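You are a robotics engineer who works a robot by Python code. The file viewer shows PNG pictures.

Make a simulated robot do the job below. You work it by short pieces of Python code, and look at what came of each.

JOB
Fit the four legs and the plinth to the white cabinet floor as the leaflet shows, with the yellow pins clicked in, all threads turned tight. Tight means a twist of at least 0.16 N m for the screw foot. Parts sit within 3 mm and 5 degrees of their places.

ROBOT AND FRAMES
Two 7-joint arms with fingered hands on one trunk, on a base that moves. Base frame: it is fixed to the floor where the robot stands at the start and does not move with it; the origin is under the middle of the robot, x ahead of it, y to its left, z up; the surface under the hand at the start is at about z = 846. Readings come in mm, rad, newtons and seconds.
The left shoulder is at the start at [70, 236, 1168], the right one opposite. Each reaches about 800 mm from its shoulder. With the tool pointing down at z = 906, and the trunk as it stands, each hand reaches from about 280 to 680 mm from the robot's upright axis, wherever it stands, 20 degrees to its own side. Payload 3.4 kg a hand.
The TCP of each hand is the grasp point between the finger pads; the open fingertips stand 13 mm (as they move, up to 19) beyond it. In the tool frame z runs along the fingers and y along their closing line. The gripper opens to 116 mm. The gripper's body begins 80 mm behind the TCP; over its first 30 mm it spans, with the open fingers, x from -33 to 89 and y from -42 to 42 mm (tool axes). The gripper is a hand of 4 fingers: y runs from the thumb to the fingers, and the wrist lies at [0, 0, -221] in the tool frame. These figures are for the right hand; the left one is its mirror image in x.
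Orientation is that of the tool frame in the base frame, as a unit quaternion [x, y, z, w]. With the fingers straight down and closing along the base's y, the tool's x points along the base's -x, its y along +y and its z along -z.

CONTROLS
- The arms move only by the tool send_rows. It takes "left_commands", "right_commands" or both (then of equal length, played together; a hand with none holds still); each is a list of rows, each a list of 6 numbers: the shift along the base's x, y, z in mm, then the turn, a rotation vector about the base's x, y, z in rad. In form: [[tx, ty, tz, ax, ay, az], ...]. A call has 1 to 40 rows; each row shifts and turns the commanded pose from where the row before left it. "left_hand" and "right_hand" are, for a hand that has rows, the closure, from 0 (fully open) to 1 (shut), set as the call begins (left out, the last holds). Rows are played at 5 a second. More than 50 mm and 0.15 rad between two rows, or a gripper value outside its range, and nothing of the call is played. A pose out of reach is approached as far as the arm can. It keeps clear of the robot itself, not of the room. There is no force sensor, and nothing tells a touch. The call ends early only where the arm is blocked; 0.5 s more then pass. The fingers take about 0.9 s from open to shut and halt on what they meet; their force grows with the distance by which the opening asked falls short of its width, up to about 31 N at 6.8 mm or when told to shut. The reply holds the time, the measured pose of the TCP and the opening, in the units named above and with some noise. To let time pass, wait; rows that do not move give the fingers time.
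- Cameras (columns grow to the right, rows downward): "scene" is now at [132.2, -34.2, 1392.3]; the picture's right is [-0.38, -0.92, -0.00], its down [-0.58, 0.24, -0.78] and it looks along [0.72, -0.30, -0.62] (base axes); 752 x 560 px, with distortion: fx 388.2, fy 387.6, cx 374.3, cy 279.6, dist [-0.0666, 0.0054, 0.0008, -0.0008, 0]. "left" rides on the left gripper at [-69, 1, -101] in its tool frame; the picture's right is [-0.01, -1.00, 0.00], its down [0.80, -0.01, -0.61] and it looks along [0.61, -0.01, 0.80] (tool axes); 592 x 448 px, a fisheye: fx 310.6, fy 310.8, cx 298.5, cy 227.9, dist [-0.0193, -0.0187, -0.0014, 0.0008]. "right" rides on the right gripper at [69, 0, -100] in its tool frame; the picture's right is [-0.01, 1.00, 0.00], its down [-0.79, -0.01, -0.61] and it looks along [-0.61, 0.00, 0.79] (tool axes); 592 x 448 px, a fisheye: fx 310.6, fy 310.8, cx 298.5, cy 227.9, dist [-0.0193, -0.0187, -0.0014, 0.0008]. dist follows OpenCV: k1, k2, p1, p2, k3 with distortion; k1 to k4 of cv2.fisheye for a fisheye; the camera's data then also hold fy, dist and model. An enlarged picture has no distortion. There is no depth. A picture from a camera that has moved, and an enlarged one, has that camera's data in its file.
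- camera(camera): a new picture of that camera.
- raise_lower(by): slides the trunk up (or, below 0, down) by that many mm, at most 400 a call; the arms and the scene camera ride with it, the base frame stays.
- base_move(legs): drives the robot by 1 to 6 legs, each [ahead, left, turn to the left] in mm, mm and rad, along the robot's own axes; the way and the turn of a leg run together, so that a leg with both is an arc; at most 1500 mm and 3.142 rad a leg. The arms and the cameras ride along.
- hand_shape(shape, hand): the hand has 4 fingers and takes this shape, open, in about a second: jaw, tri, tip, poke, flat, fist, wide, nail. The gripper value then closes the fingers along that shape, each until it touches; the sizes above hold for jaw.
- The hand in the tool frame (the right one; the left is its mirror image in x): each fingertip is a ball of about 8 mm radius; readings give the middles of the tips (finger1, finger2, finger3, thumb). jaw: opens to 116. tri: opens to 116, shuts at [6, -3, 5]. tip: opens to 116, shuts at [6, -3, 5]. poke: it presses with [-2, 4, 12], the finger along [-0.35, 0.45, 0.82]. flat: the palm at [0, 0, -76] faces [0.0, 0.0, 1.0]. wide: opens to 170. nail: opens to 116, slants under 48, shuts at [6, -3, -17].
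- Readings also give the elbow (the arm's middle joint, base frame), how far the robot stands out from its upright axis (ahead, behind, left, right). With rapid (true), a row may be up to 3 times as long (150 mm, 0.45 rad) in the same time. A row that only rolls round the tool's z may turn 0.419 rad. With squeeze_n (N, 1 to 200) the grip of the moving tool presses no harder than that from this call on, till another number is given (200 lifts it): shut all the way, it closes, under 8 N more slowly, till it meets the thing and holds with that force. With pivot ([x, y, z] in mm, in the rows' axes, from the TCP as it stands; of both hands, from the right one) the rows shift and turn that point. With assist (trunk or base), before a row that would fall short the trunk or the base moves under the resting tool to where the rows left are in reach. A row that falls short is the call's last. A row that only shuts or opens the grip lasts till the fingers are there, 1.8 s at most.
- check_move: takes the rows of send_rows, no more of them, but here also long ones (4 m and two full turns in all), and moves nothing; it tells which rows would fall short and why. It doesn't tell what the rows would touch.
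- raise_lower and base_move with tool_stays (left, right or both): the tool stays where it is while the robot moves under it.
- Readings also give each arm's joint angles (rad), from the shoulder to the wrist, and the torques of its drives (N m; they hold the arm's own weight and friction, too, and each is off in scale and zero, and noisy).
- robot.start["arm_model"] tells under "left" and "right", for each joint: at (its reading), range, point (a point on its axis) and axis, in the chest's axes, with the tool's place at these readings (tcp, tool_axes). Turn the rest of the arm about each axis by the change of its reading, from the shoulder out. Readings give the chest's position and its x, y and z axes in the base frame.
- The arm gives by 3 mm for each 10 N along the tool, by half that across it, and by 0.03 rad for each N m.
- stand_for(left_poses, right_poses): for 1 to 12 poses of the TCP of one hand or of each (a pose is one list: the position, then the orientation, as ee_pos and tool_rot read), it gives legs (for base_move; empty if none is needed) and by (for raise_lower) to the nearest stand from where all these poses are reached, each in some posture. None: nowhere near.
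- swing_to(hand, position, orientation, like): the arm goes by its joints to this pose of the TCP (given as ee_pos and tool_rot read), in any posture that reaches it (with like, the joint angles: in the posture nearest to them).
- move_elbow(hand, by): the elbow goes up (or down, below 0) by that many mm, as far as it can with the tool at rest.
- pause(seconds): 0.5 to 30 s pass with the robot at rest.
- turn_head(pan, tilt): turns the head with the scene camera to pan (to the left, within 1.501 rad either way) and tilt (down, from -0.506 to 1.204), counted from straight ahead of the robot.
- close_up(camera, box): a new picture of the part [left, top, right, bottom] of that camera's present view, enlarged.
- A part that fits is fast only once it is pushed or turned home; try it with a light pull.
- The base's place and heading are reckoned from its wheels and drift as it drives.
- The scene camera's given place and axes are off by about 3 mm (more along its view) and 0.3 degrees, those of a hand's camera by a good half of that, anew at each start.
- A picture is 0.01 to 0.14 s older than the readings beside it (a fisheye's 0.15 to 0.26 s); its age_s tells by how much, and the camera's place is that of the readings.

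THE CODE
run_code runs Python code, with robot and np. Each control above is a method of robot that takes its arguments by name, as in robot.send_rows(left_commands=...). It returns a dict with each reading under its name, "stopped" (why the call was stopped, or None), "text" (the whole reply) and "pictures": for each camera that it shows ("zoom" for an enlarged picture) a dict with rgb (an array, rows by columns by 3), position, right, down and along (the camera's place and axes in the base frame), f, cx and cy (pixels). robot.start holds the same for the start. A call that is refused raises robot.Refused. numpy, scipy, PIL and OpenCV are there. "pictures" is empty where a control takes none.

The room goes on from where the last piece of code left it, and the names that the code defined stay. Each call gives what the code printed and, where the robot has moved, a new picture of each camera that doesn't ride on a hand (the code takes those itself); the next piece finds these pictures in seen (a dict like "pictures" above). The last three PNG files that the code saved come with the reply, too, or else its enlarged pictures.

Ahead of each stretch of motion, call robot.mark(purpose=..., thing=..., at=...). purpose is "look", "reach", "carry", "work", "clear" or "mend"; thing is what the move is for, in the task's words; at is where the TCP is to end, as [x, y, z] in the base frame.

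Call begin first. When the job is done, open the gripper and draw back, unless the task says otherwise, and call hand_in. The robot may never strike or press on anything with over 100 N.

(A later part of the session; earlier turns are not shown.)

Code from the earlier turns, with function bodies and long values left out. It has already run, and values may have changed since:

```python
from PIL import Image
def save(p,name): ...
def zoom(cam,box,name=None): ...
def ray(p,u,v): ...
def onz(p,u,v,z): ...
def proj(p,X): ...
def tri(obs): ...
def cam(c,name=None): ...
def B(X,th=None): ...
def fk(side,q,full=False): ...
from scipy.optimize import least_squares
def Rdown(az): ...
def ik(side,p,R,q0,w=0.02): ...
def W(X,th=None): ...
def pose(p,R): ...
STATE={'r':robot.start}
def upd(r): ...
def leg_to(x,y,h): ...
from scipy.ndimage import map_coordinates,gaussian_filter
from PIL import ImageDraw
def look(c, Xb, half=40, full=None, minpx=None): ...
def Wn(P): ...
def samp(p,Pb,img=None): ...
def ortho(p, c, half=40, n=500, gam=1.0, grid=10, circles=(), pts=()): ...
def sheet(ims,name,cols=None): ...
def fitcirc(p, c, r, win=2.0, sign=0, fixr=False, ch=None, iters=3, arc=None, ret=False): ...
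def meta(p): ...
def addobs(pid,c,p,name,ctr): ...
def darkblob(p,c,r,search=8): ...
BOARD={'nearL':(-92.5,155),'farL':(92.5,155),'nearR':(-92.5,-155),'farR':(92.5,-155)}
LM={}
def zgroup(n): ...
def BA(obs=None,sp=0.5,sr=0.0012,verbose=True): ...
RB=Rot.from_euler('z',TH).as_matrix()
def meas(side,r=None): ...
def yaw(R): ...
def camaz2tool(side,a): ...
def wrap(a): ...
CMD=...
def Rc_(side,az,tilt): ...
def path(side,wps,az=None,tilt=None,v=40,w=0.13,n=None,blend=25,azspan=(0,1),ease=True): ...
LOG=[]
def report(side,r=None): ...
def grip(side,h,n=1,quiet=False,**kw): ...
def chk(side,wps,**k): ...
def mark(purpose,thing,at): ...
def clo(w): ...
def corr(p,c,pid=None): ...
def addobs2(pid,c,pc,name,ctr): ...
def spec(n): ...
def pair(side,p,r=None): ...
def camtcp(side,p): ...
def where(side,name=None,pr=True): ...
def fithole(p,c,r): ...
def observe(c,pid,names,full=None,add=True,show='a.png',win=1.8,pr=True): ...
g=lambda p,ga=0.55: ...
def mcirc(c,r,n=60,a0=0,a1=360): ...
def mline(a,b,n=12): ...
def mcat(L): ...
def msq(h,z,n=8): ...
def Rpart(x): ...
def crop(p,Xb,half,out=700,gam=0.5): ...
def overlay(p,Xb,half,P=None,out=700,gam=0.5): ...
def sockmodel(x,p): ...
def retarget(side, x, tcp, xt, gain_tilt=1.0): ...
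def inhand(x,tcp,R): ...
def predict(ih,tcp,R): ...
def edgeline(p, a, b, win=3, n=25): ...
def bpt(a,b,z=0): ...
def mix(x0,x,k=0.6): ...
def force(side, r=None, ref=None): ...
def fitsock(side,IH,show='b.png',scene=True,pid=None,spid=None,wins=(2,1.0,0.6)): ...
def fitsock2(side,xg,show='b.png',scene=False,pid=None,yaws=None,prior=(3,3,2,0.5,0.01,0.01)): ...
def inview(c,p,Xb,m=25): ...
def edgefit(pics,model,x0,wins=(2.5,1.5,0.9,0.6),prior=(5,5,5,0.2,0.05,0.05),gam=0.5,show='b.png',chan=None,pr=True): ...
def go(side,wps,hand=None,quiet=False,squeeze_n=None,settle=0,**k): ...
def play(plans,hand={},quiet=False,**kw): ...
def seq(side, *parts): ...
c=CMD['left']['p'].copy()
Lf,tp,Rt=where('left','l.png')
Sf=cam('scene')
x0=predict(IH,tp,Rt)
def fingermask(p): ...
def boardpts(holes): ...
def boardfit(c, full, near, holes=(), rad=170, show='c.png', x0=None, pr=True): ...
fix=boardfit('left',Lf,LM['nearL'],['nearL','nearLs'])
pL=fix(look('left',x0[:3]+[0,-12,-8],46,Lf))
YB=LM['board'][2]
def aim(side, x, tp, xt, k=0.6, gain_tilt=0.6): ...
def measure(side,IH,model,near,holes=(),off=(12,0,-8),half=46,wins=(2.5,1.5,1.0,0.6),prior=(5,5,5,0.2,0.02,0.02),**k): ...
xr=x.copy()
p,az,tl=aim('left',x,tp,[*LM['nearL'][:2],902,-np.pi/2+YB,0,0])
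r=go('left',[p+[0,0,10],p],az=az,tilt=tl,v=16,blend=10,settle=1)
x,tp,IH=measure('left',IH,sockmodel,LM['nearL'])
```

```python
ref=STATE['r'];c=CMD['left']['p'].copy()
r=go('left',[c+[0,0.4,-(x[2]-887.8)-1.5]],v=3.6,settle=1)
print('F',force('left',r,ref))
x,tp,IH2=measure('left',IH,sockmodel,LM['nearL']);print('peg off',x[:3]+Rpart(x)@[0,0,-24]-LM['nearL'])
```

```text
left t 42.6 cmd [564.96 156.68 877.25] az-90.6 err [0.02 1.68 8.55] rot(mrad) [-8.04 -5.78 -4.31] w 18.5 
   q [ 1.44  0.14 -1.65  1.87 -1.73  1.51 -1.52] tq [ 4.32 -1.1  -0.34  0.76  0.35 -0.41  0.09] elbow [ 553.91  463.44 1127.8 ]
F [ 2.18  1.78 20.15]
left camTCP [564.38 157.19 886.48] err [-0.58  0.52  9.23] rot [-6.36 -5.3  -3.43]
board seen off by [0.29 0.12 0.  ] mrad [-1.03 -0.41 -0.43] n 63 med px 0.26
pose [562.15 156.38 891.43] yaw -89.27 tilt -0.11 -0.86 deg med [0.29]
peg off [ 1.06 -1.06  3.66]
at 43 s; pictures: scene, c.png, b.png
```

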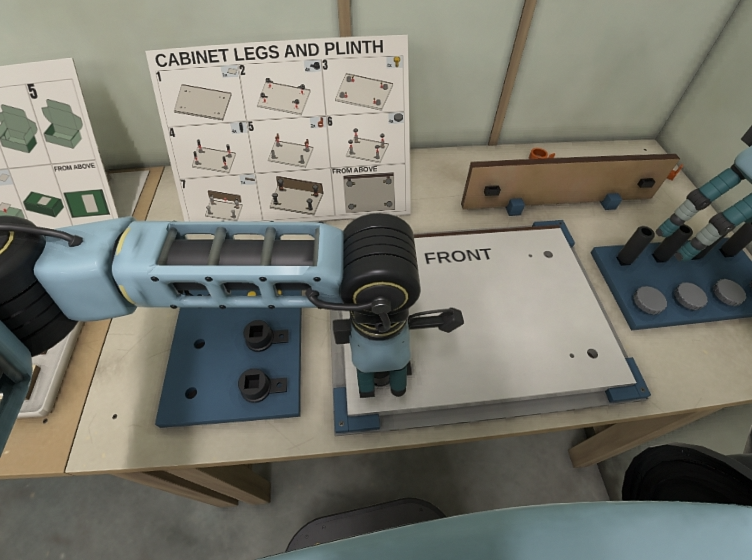

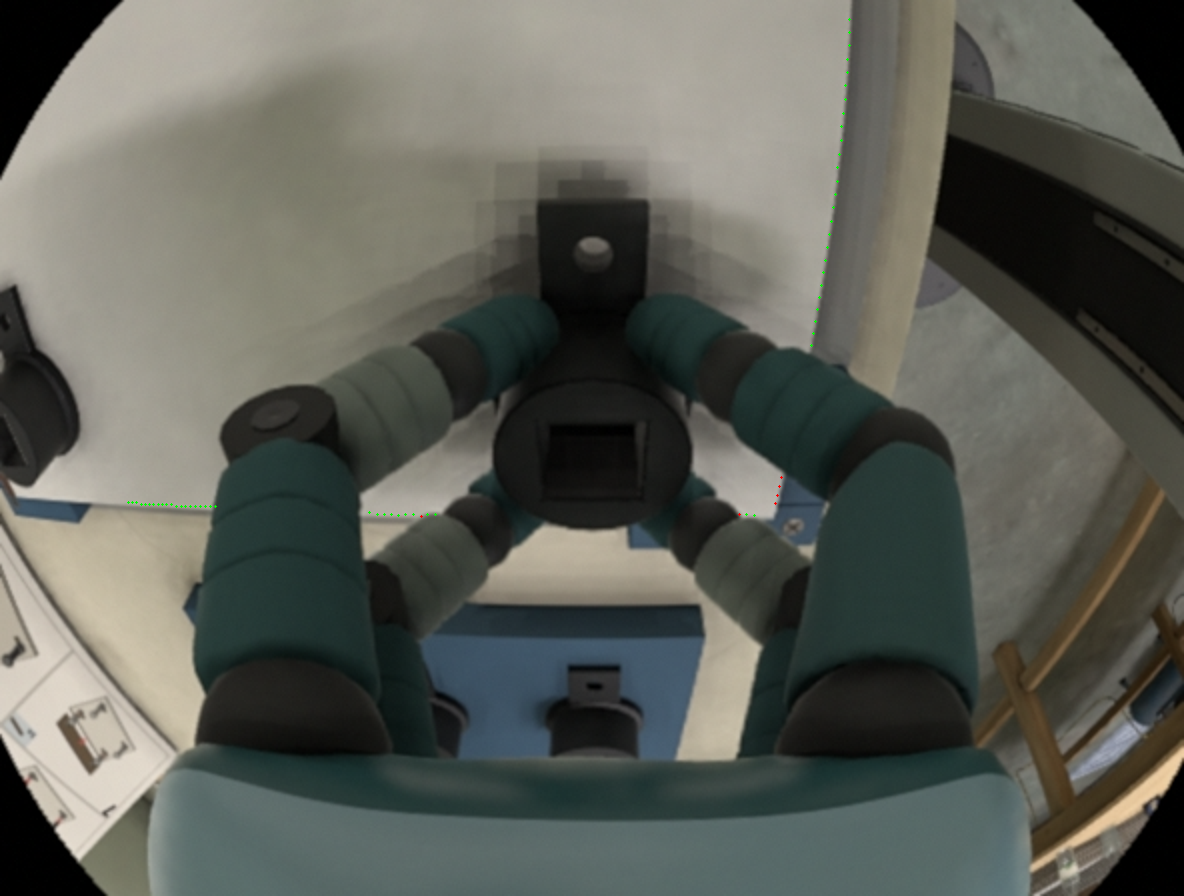

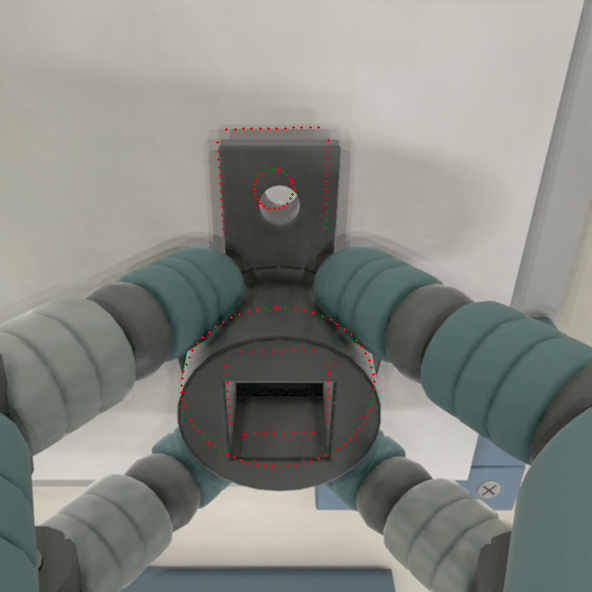

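```python
def boardfit_lin(c,full,*a,**k):
    q=dict(full);q['rgb']=255*(full['rgb']/255.)**2.2*1.5;return boardfit(c,q,*a,**k)
Lf,tp,Rt=where('left');fix=boardfit('left',Lf,LM['nearL'],show=None)
pL=fix(look('left',[561,146,890],46,Lf));Sf=cam('scene');observe('scene','scene10',['nearR','farR','s2','s4'],Sf,show=None);BA(verbose=False);pS=corr(look('scene',[561,150,885],45,Sf),'scene','scene10')
for x0 in ([561,158,898,-np.pi/2,0,0],[561,159,897,-np.pi/2,-0.05,0]):
    x=edgefit([pL],sockmodel,x0,wins=(3,2,1.2,0.7),prior=(5,5,5,0.2,0.1,0.1),show=None)
    print('peg off',x[:3]+Rpart(x)@[0,0,-34]-LM['nearL'])
x=edgefit([pL,pS],sockmodel,x,wins=(1.5,1.0,0.7),prior=(5,5,5,0.2,0.1,0.1))
print('peg off',x[:3]+Rpart(x)@[0,0,-34]-LM['nearL'])
```

```text
left camTCP [564.4  157.23 886.45] err [-0.56  0.56  9.21] rot [-6.42 -5.32 -3.47]
board seen off by [0.32 0.23 0.02] mrad [-1.49 -0.41 -0.24] n 62 med px 0.29
scene10 nearR [ 0.11 -0.02  0.  ] r7.93 e0.04 
scene10 farR [0.13 0.03 0.  ] r7.91 e0.04 
scene10 s2 [-0.03  0.08  0.  ] r18.25 e0.08 
scene10 s4 [ 0.04 -0.01  0.  ] r18.23 e0.07 
pose [561.98 156.96 898.96] yaw -90.16 tilt -3.04 0.17 deg med [0.1]
peg off [ 0.42 -2.24  1.23]
pose [562.09 157.22 899.15] yaw -89.87 tilt -4.60 1.06 deg med [0.09]
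peg off [ 0.01 -2.91  1.49]
pose [561.75 157.3  898.99] yaw -91.14 tilt -4.33 -2.08 deg med [0.11, 0.19]
peg off [ 1.52 -2.67  1.33]
at 43 s; pictures: b.png
```

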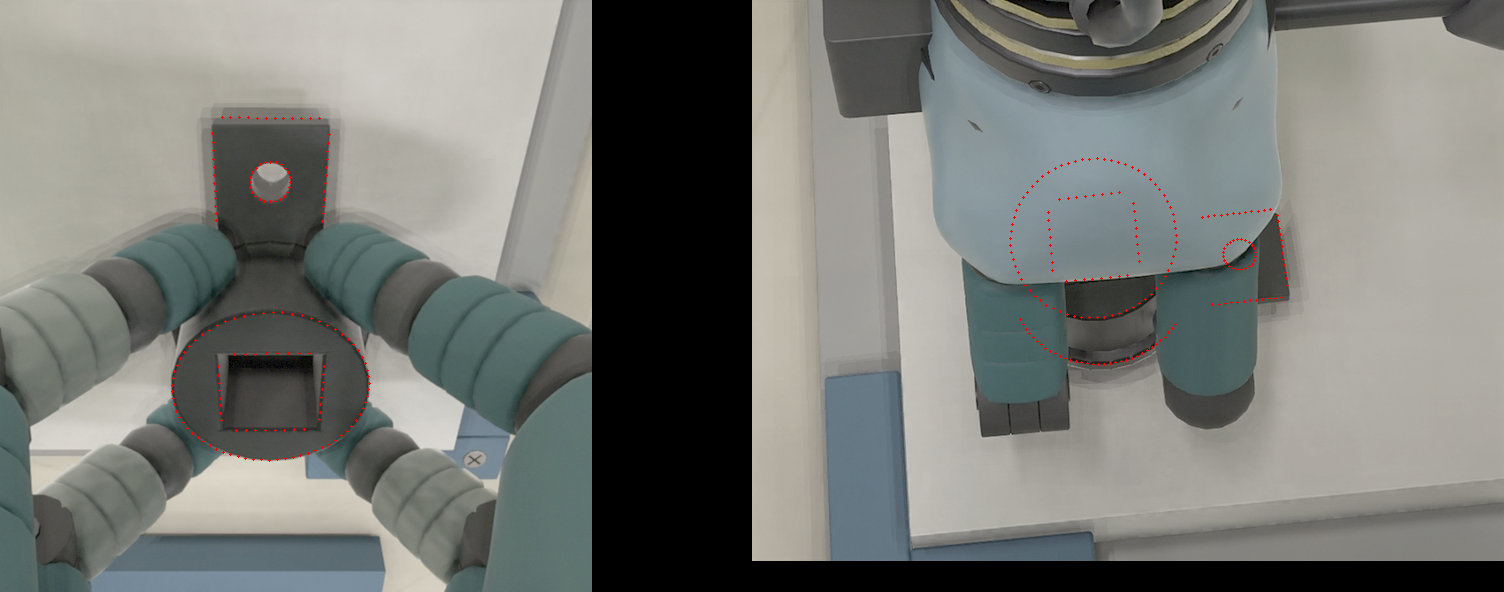

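```python
mark('mend','leg socket',np.r_[LM['nearL'][:2],877])
xm=np.r_[561.9,157.1,899.0,np.radians([-90.2,-3.5,0])]
xr=xm.copy();xr[:3]+=fix.y[:3];IH=inhand(xr,tp,Rt)
p,az,tl=retarget('left',xm,tp,[*LM['nearL'][:2],902,-np.pi/2+YB,0,0],1.0);p[2]+=8.5;print(p,az,tl)
c=CMD['left']['p'].copy()
r=play({'left':seq('left',([c+[0,0,11]],dict(n=2)),([p],dict(az=az,tilt=tl,n=2,settle=1)))})
print('F',force('left',r,ref))
def scenefix(names=('nearR','farR','nearRs','farRs')):
    Sf=cam('scene');o=observe('scene','tmp',[n for n in names],Sf,add=False,show=None,pr=False);d=np.median([o[n]-LM[n] for n in o],0);print('scene off',d)
    def fx(q): q=corr(q,'scene');q['position']=q['position']-W(d);return q
    return Sf,fx
def measure2(side,IH,model,near,holes=(),off=(12,0,-8),half=46,wins=(2.5,1.5,1.0,0.6),prior=(5,5,5,0.2,0.05,0.05),snames=('nearR','farR','nearRs','farRs'),smodel=None,**k):
    f,tp,Rt=where(side);fix=boardfit(side,f,near,holes);x0=predict(IH,tp,Rt);x0[:3]-=fix.y[:3]
    p=fix(look(side,x0[:3]+Rpart(x0)@off,half,f));x1=edgefit([p],model,x0,wins=wins,prior=prior,show=None)
    Sf,fx=scenefix(snames);ps=fx(look('scene',x0[:3]+Rpart(x0)@off,half,Sf))
    x=edgefit([p,ps],smodel or model,x1,wins=wins[1:],prior=prior,**k)
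    xr=x.copy();xr[:3]+=fix.y[:3];STATE['pics']=(p,ps);STATE['x1']=x1
    return x,tp,inhand(xr,tp,Rt)
def sockmodel_vis(x,p):
    P,T=sockmodel(x,p)
    if abs(p['position'][2]-x[2])>300:   # scene camera: keep only points not on hand colours
        c=samp(p,P@Rpart(x).T+x[:3],gaussian_filter(p['rgb'].astype(float),(3,3,0)));k=(c[:,1]-c[:,0]<4)&(c[:,2]-c[:,0]<5);P,T=P[k],T[k]
    return P,T
x,tp,IH=measure2('left',IH,sockmodel_vis,LM['nearL']);print('peg off',x[:3]+Rpart(x)@[0,0,-34]-LM['nearL'])
```

```text
[564.52 157.74 888.78] -1.5808263663790796 [ 0.06  0.01 -0.  ]
left t 43.8 cmd [564.52 157.74 888.78] az-90.6 err [1.42 1.68 1.02] rot(mrad) [-1.93  2.52 -1.39] w 16.8 
   q [ 1.46  0.09 -1.66  1.83 -1.7   1.56 -1.51] tq [10.11 -1.44  6.37  0.22  0.02  0.21  0.1 ] elbow [ 554.46  450.33 1132.4 ]
F [ 0.3  -0.85 -1.5 ]
left camTCP [564.51 158.64 890.72] err [-0.01  0.9   1.94] rot [-3.25  2.82 -0.65]
board seen off by [1.2  2.34 0.45] mrad [2.09 1.2  1.13] n 67 med px 0.22
pose [560.89 155.31 902.  ] yaw -90.60 tilt 0.96 0.53 deg med [0.06]
scene off [0.07 0.06 0.  ]
pose [560.86 155.37 901.92] yaw -90.70 tilt 1.01 0.24 deg med [0.07, 0.19]
peg off [-0.74 -1.43  4.15]
at 44 s; pictures: scene, c.png, b.png
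```

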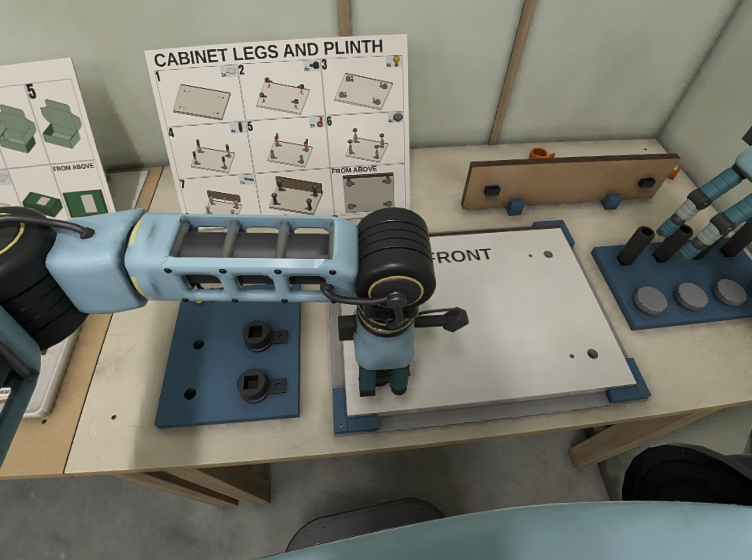

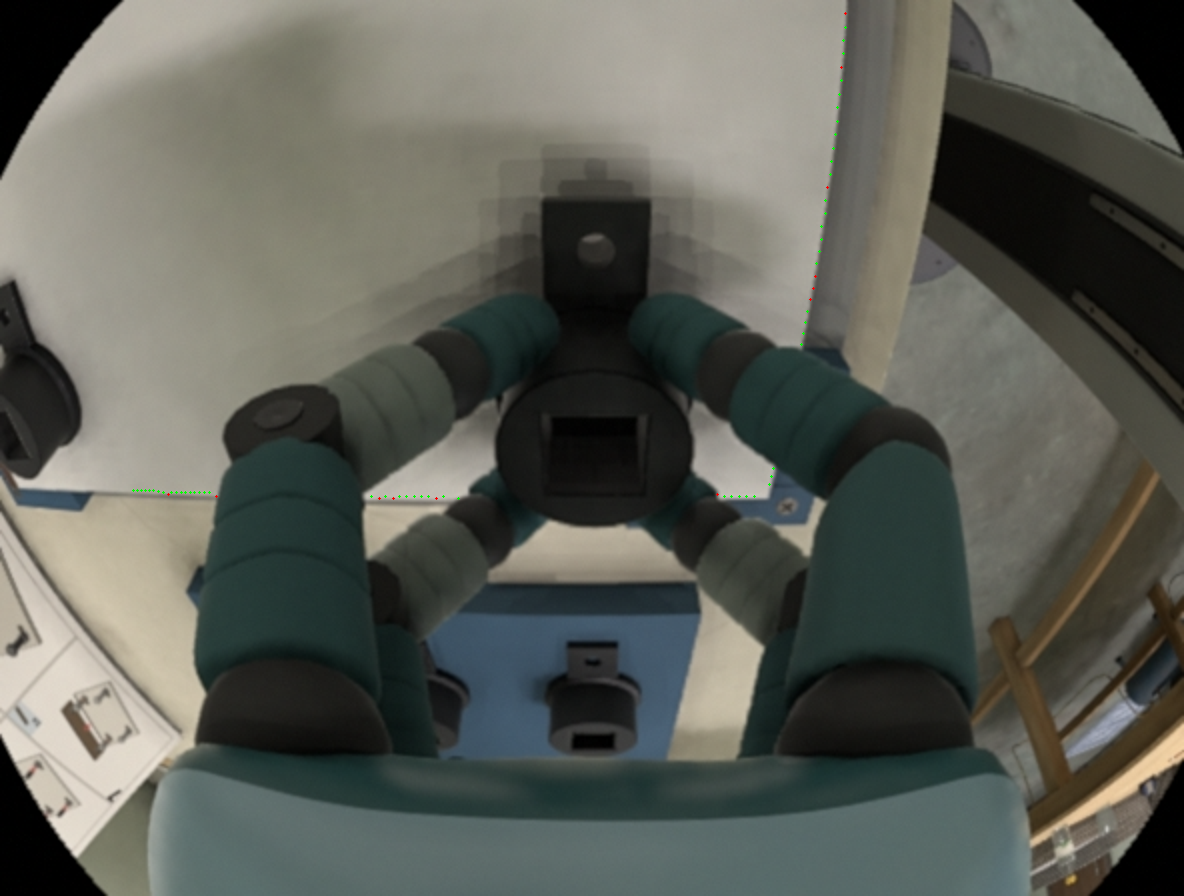

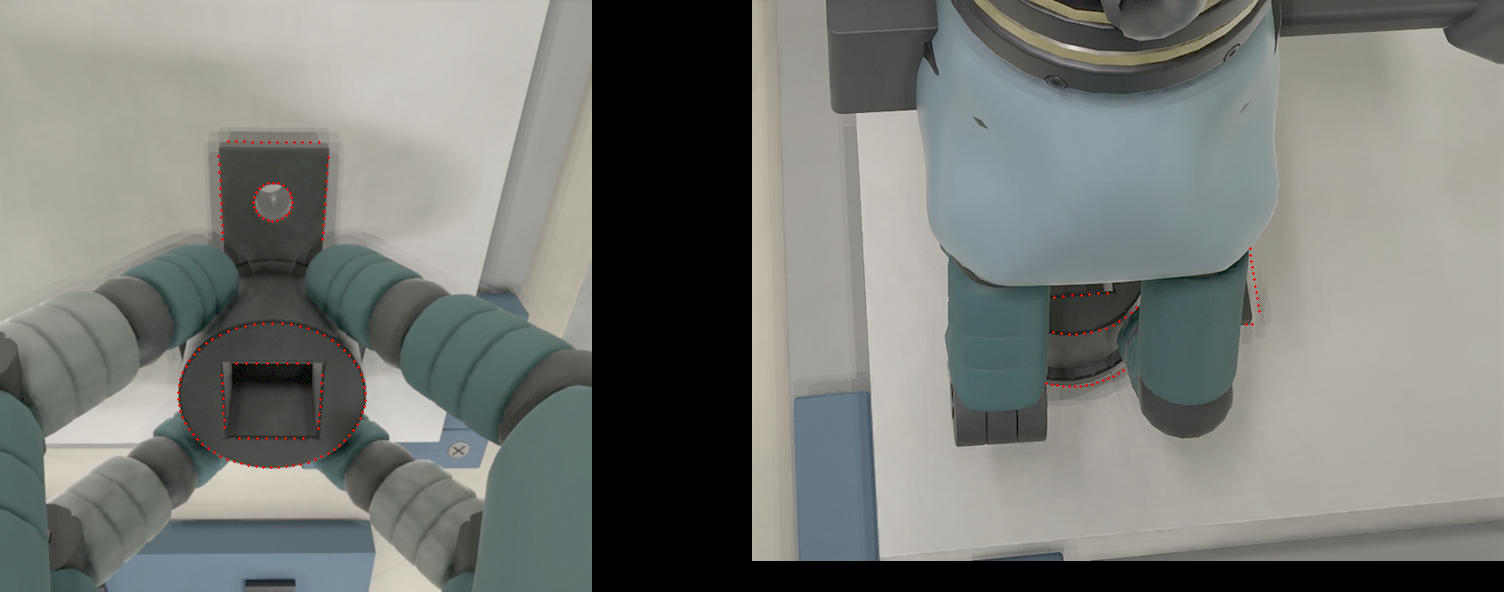

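```python
f,_,_=where('left');boardfit('left',f,LM['nearL'],show=None)
upd(robot.pause(seconds=0.5));report('left')
x,tp,IH=measure2('left',IH,sockmodel_vis,LM['nearL']);print('peg off',x[:3]+Rpart(x)@[0,0,-34]-LM['nearL'])
```

```text
left camTCP [564.55 158.66 890.69] err [0.04 0.92 1.91] rot [-3.21  2.8  -0.68]
board seen off by [1.21 2.35 0.45] mrad [2.03 1.2  1.16] n 67 med px 0.23
left t 44.3 cmd [564.52 157.74 888.78] az-90.6 err [-0.89  2.97  0.22] rot(mrad) [-0.15  1.6  -1.42] w 16.8 
   q [ 1.46  0.09 -1.66  1.83 -1.7   1.56 -1.51] tq [ 9.54 -1.19  6.19  0.6   0.    0.12  0.09] elbow [ 554.46  450.33 1132.4 ]
left camTCP [563.56 158.68 889.85] err [-0.96  0.93  1.07] rot [-0.67  1.69 -2.75]
board seen off by [-0.   -0.45 -0.11] mrad [-1.68 -0.66 -0.55] n 66 med px 0.21
pose [561.19 157.89 901.73] yaw -90.39 tilt 1.29 0.88 deg med [0.07]
scene off [0.02 0.05 0.  ]
pose [561.   157.72 901.97] yaw -90.98 tilt 1.07 -0.58 deg med [0.09, 0.16]
peg off [-0.12  0.96  4.2 ]
at 44 s; pictures: scene, c.png, b.png
```

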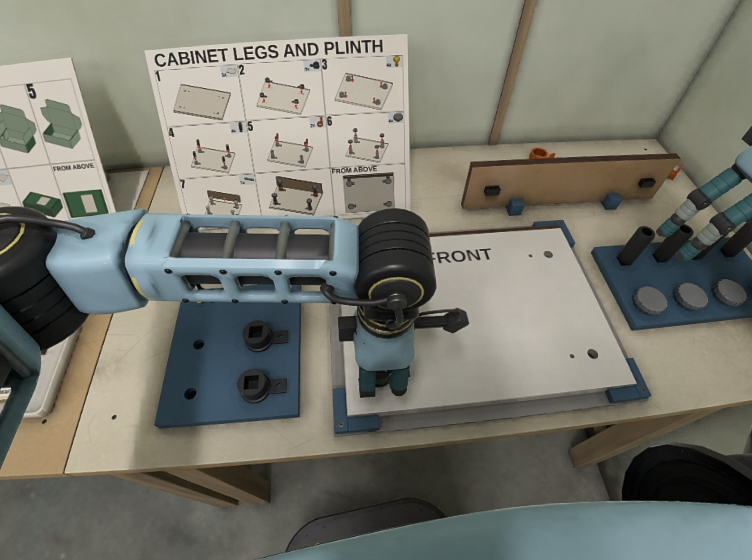

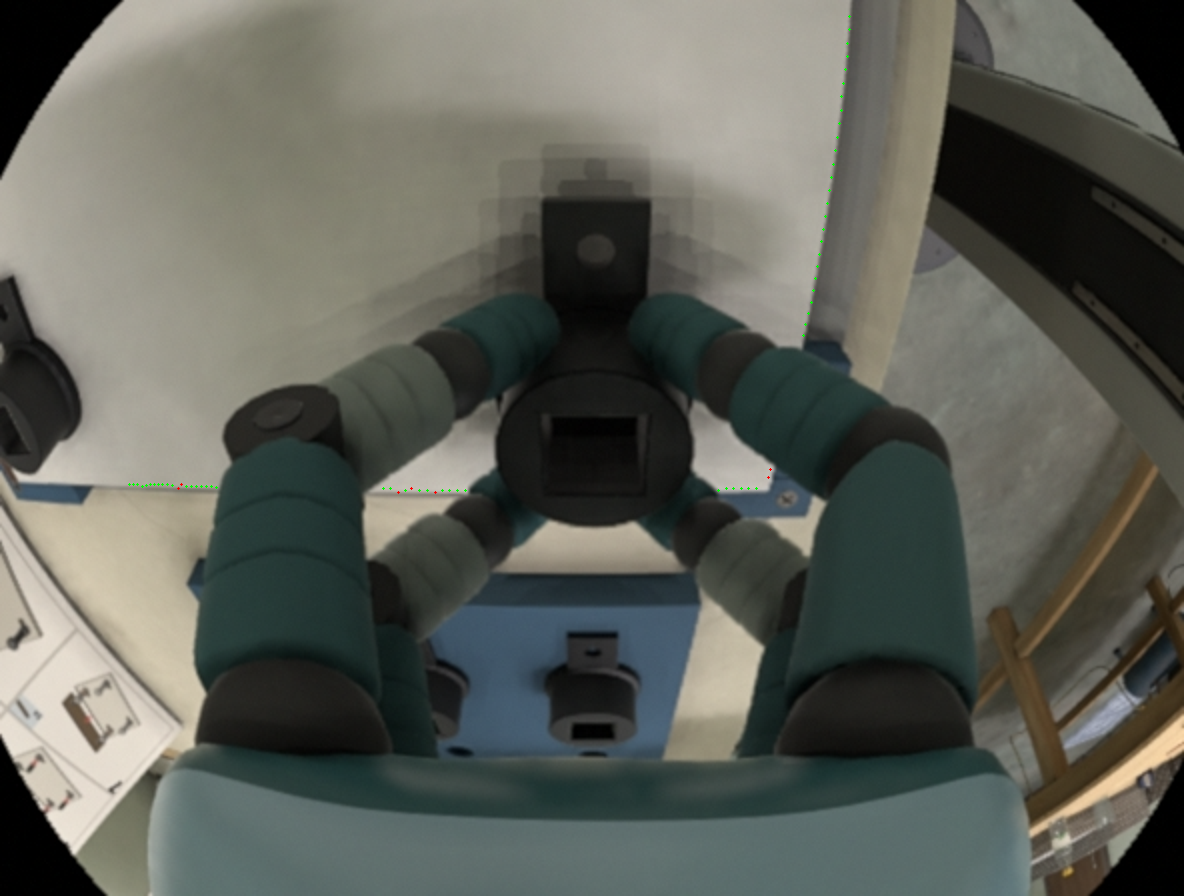

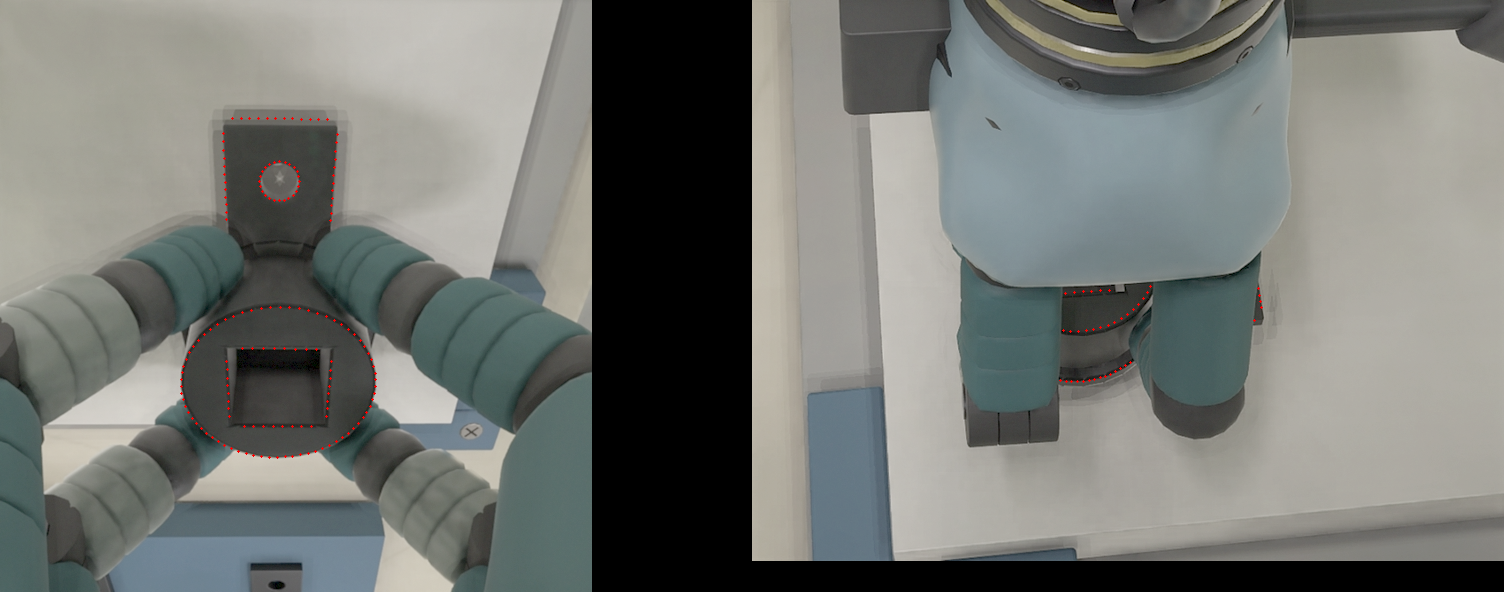

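```python
ref=STATE['r'];c=CMD['left']['p'].copy()
r=play({'left':seq('left',([c+[0.4,-1.0,-2.5]],dict(n=1)),([c+[0.4,-1.0,-8]],dict(n=3,ease=False,settle=2)))})
print('F',force('left',r,ref))
x,tp,IH2=measure('left',IH,sockmodel,LM['nearL'],prior=(5,5,5,0.2,0.05,0.05));print('peg off',x[:3]+Rpart(x)@[0,0,-34]-LM['nearL'])
```

```text
left t 45.5 cmd [564.92 156.74 880.78] az-90.6 err [-1.19  1.81  2.22] rot(mrad) [0.74 3.32 0.41] w 16.7 
   q [ 1.45  0.09 -1.67  1.83 -1.71  1.55 -1.51] tq [ 8.79 -1.19  5.9   1.74  0.43  0.2   0.12] elbow [ 556.01  452.96 1132.7 ]
F [ 2.15 -0.55 -0.04]
left camTCP [563.43 157.43 882.21] err [-1.49  0.69  1.43] rot [-2.7   0.19 -0.06]
board seen off by [-0.03 -0.59 -0.15] mrad [-1.5  -0.71 -0.67] n 54 med px 0.35
pose [561.05 156.93 893.94] yaw -90.43 tilt 1.11 0.11 deg med [0.07]
peg off [-0.47  0.18 -3.83]
at 46 s; pictures: scene, c.png, b.png
```

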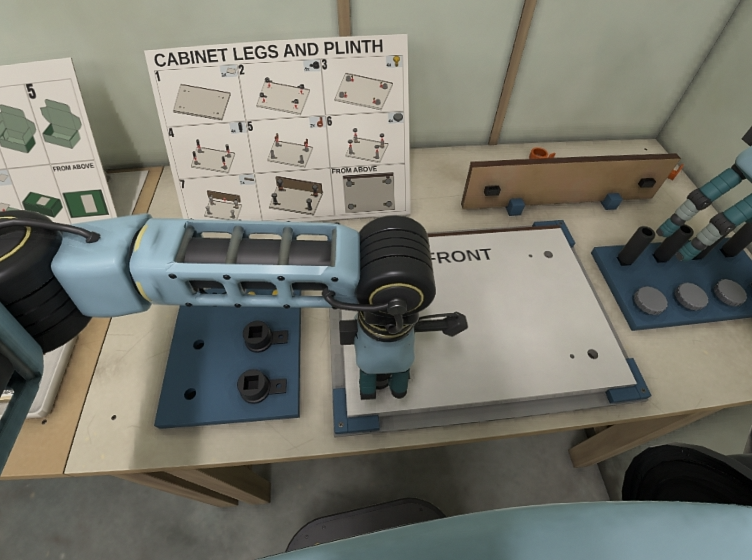

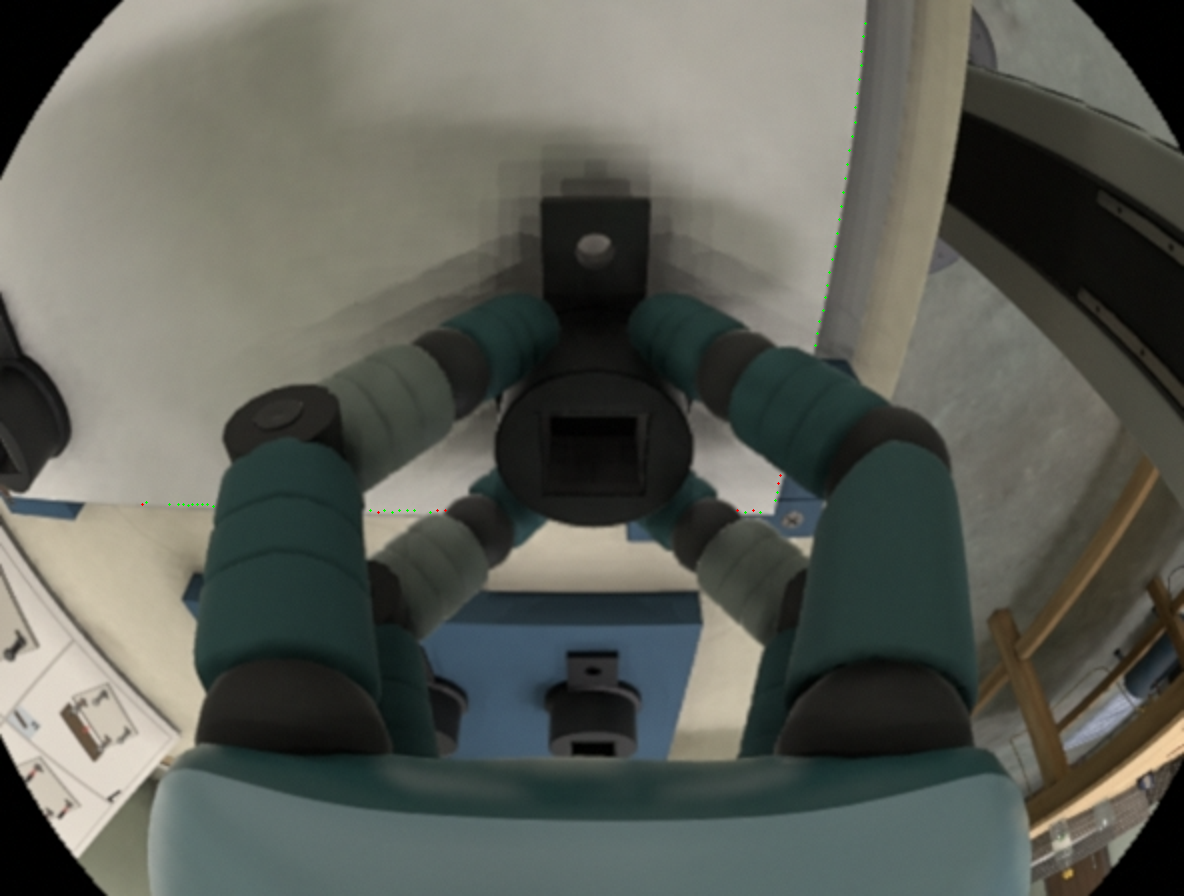

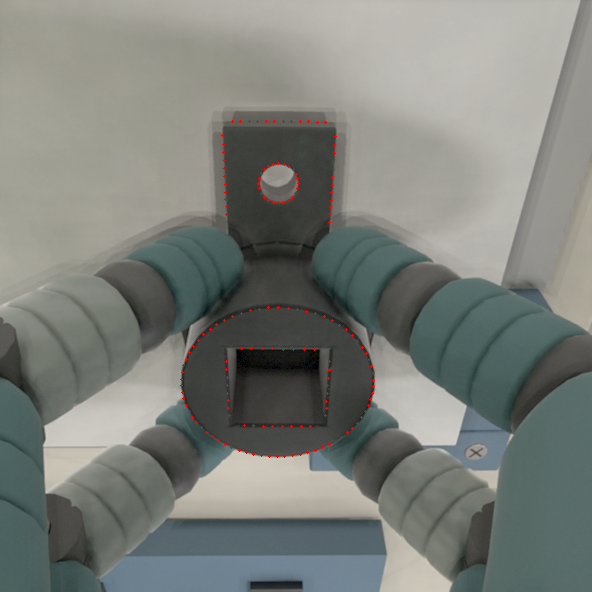

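```python
mark('carry','leg socket',np.r_[LM['nearL'][:2],876])
c=CMD['left']['p'].copy()
r=go('left',[c+[0,0,-6.8]],n=3,settle=1)
print('F',force('left',r,ref))
x,tp,IH2=measure('left',IH,sockmodel,LM['nearL'],prior=(5,5,5,0.2,0.05,0.05),show='a.png')
mark('clear','leg socket',np.r_[LM['nearL'][:2],925])
r=grip('left',clo(36),n=2)
x,tp,IH2=measure('left',IH2,sockmodel,LM['nearL'],prior=(5,5,5,0.2,0.05,0.05),wins=(4,2.5,1.5,1,0.6))
```

```text
left t 46.6 cmd [564.92 156.74 873.98] az-90.6 err [-1.16  1.09  4.72] rot(mrad) [-5.53 -0.13 -1.46] w 16.6 
   q [ 1.44  0.09 -1.68  1.82 -1.72  1.54 -1.51] tq [ 7.6  -1.73  4.18  0.81  0.02 -0.28  0.02] elbow [ 557.48  452.8  1129.8 ]
F [0.47 1.49 7.21]
left camTCP [564.96 159.1  877.48] err [0.05 2.36 3.5 ] rot [-6.28  0.77 -2.27]
board seen off by [ 1.39  0.31 -0.07] mrad [-1.15 -0.54 -0.72] n 35 med px 0.19
pose [561.12 158.02 889.45] yaw -90.53 tilt -0.31 0.03 deg med [0.07]
left t 48.4 cmd [564.92 156.74 873.98] az-90.6 err [-1.46  1.49  4.22] rot(mrad) [-6.35  7.03 -1.24] w 32.2 
   q [ 1.44  0.09 -1.68  1.82 -1.72  1.54 -1.52] tq [ 8.44 -0.76  4.   -0.12 -0.57  0.25  0.1 ] elbow [ 553.09  455.41 1129.3 ]
left camTCP [563.04 156.76 878.44] err [-1.87  0.01  4.46] rot [-6.88  5.87 -4.91]
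board seen off by [-0.7  -1.94 -0.44] mrad [-3.82 -1.21 -0.04] n 36 med px 0.29
pose [562.31 157.31 892.58] yaw -89.43 tilt -2.29 0.17 deg med [0.15]
at 48 s; pictures: scene, a.png, c.png, b.png
```

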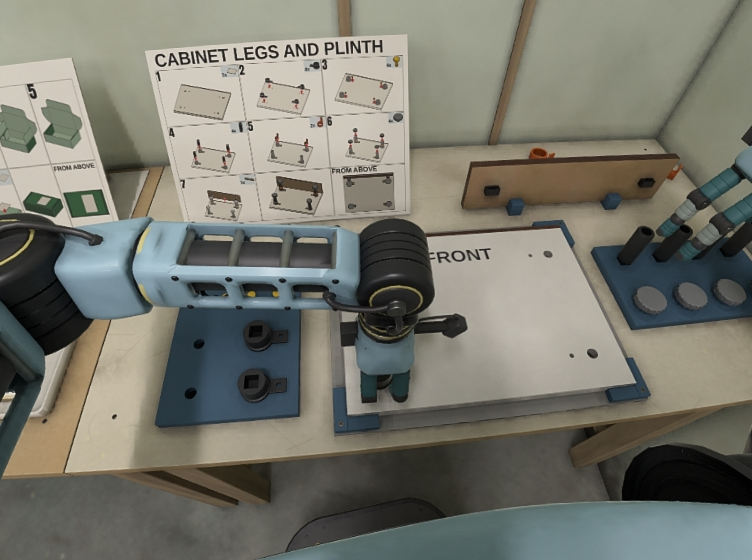

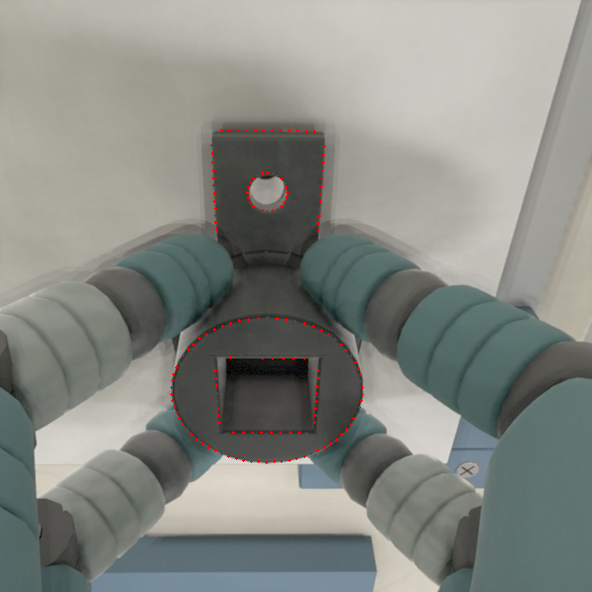

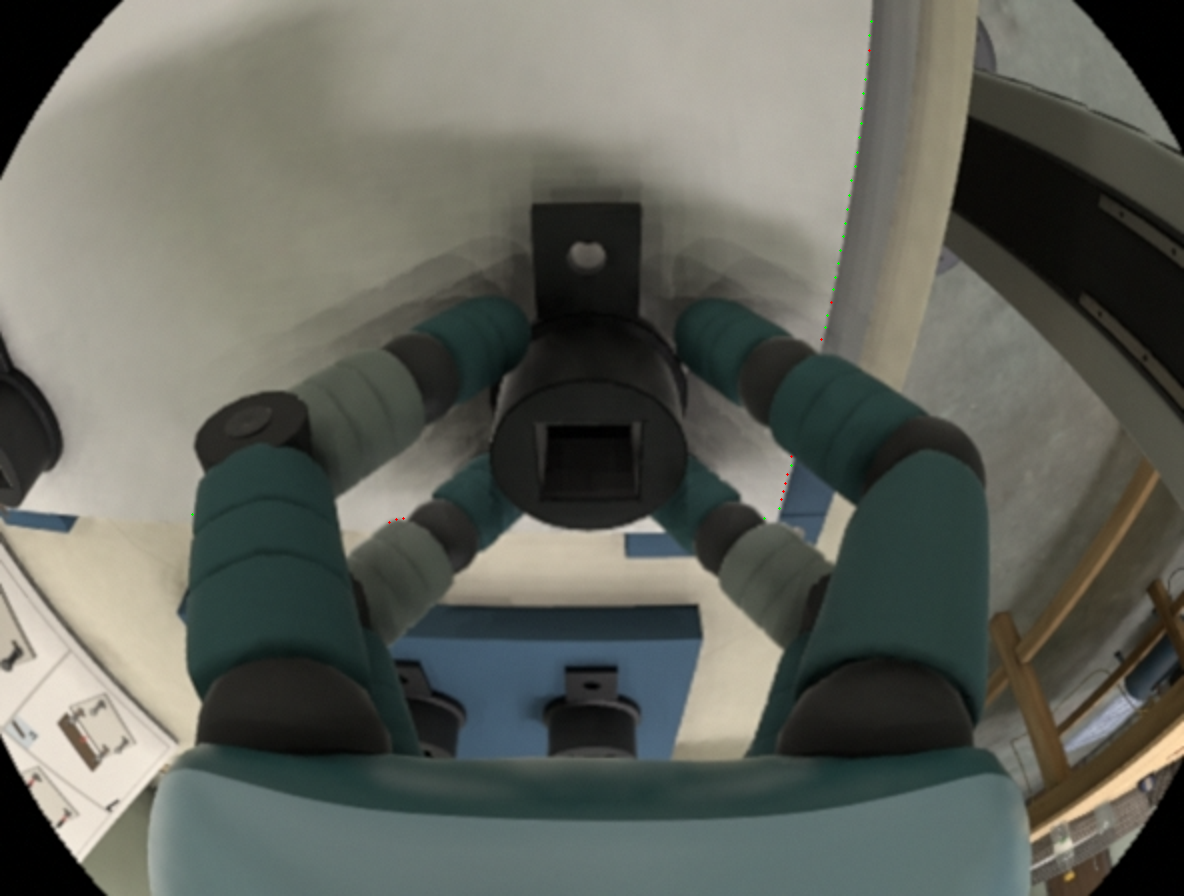

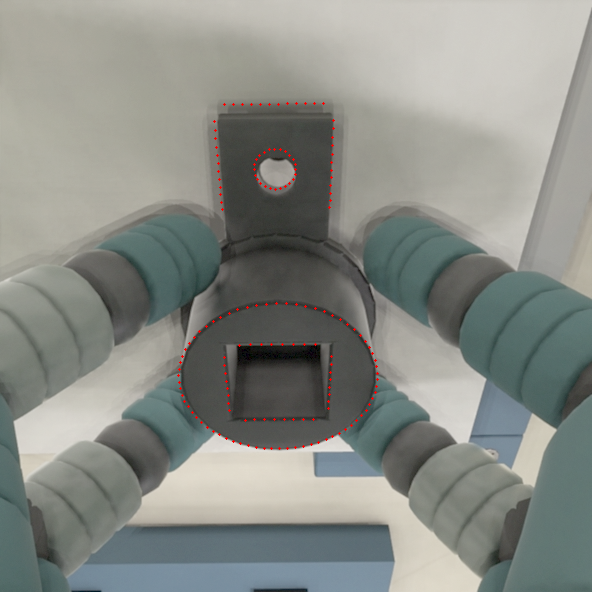

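```python
c=CMD['left']['p'].copy()
r=play({'left':seq('left',([c+[-1,0.5,5]],dict(n=2)),([c+[-2,0.5,14]],dict(n=2,settle=2,tilt=[0,0,0])))},{'left':clo(52)})
f,tp,Rt=where('left');fix=boardfit('left',f,LM['nearL'],show=None)
pL=fix(look('left',[561,146,880],46,f))
x=edgefit([pL],sockmodel,[*LM['nearL'][:2],888.5,-np.pi/2,0,0],wins=(3,2,1.2,0.7),prior=(5,5,5,0.2,0.1,0.1))
```

```text
left t 49.8 cmd [562.92 157.24 887.98] az-90.6 err [-1.68  2.33  2.12] rot(mrad) [ 5.44  6.21 -1.47] w 52.2 
   q [ 1.45  0.14 -1.65  1.88 -1.72  1.52 -1.5 ] tq [ 9.59 -0.75  6.3   0.78 -0.01  0.06  0.02] elbow [ 555.88  463.28 1132.1 ]
left camTCP [560.33 158.76 889.31] err [-2.59  1.52  1.33] rot [ 2.6   4.33 -1.01]
board seen off by [ 0.37 -0.11 -0.06] mrad [-3.04 -0.17  1.09] n 70 med px 0.17
pose [560.79 156.23 890.87] yaw -90.41 tilt -1.57 0.04 deg med [0.12]
at 50 s; pictures: scene, b.png
```

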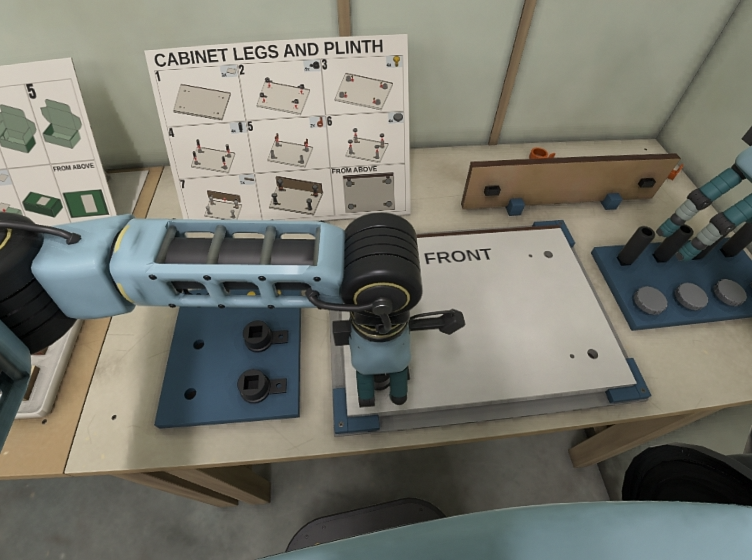

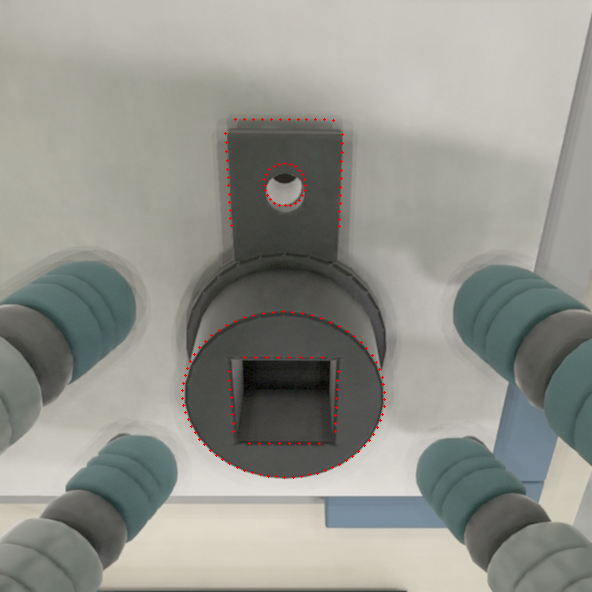

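```python
x=edgefit([pL],sockmodel,[*LM['nearL'][:2],888.3,-np.pi/2,0,0],wins=(1.2,0.8,0.6),prior=(5,5,5,0.2,0.1,0.1),gam=1.0,show=None)
def longrows(side,poses):
    c=CMD[side];p,az=c['p'],c['az'];rows=[]
    for q,a in poses:
        q=np.array(q,float);n=int(abs(a-az)/1.5)+1
        rows+=[[float(v) for v in list(RB@(q-p)/n)+[0,0,(a-az)/n]]]*n;p,az=q,a
    return rows
A=3*np.pi/2
print(CMD['right'])
for tgt in ['farR','nearR']:
    r=robot.check_move(left_commands=longrows('left',[((563,160,960),-np.pi/2)]+[((650,540,950),-np.pi/2)]*1)+[[0.]*6]*6,right_commands=longrows('right',[((620,-200,1000),np.pi+0.3),((630,-100,980),np.pi+0.5),((637,325,920),A),((637,325,876),A),((637,325,940),A),((*LM[tgt][:2],930),A+np.pi)])[:8])
    print(tgt,r['text'])
```

```text
pose [560.87 157.26 889.28] yaw -90.46 tilt 0.61 -0.04 deg med [0.07]
{'p': array([ 620.47, -256.99, 1050.2 ]), 'az': 3.2490926535897935, 'tilt': array([0., 0., 0.])}
farR every row is in reach
left fingertips at the last pose, as now bent (base frame): [[861.0, 18.0, 947.0], [882.0, 49.0, 947.0], [828.0, 89.0, 948.0], [805.0, 58.0, 947.0]]
right fingertips at the last pose, as now bent (base frame): [[575.0, -586.0, 925.0], [553.0, -617.0, 925.0], [446.0, -539.0, 925.0], [469.0, -508.0, 925.0]]
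nearR every row is in reach
left fingertips at the last pose, as now bent (base frame): [[861.0, 18.0, 947.0], [882.0, 49.0, 947.0], [828.0, 89.0, 948.0], [805.0, 58.0, 947.0]]
right fingertips at the last pose, as now bent (base frame): [[426.0, -476.0, 925.0], [404.0, -507.0, 925.0], [297.0, -429.0, 925.0], [320.0, -398.0, 925.0]]
at 50 s; pictures: scene
```

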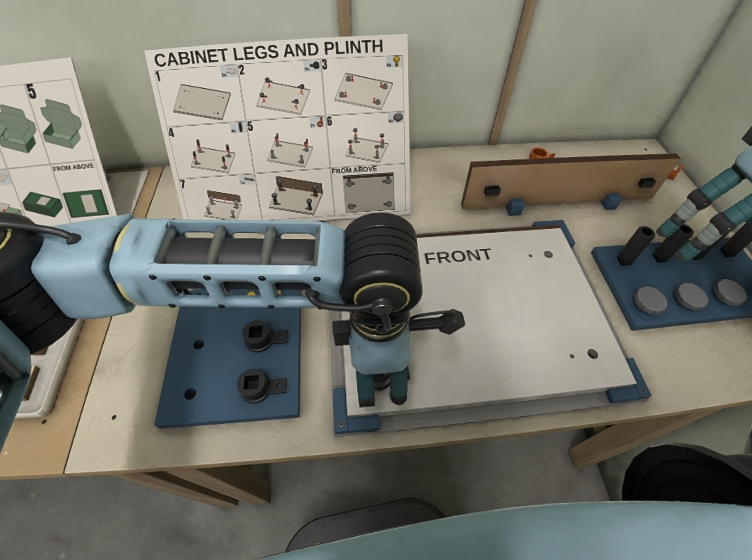

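```python
YB=LM['board'][2]
c=CMD['left']['p'].copy();tg=np.r_[LM['s2'][:2],912]
mark('reach','leg socket',np.r_[LM['s2'][:2],877])
pl=path('left',[c+[0,0,62],[650,550,960]],blend=30)
pr=seq('right',([[630,150,975],tg+[0,-25,28],tg],dict(az=A+YB,blend=60,settle=3,azspan=(0,0.85))))
print(len(pl[0]),len(pr[0]))
r=play({'left':pl,'right':pr},{'right':clo(42)})
Rf,tp,Rt=where('right','r.png')
observe('right','right11',['s2','s2t','s4t','p3','p4'],Rf,show='a.png',win=3)
```

```text
14 21
left t 54.9 cmd [650. 550. 960.] az-90.6 err [-1.31  1.68  2.5 ] rot(mrad) [ 4.52  4.43 -1.47] w 52.0 
   q [ 1.51  1.23 -1.45  1.91 -1.57  1.64 -2.59] tq [ 8.59 -0.59  6.27  0.27 -0.01  0.05  0.05] elbow [ 376.1   687.84 1164.6 ]
right t 54.9 cmd [637.2  325.23 912.  ] az269.8 err [-2.12  1.45  0.8 ] rot(mrad) [-1.78  0.91  0.43] w 41.4 
   q [ 1.37 -0.03 -1.47  1.43 -1.79  1.65  1.55] tq [12.13 -0.45  5.83  1.09 -0.05  0.06  0.04] elbow [ 595.76   24.23 1117.4 ]
right camTCP [635.98 327.28 912.3 ] err [-1.23  2.05  0.3 ] rot [-0.48  0.97  1.56]
right11 s2 [4.08 0.28 0.  ] r18.56 e0.03 BAD
right11 s2t [-1.27 -0.22  0.  ] r2.10 e0.01 BAD
right11 s4t [1.46 0.44 0.  ] r1.72 e0.14 BAD
right11 p3 [-0.64 -0.18  0.  ] r5.89 e0.41 BAD
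right11 p4 [4.34 0.26 0.  ] r6.62 e0.10
at 55 s; pictures: scene, r.png, a.png
```

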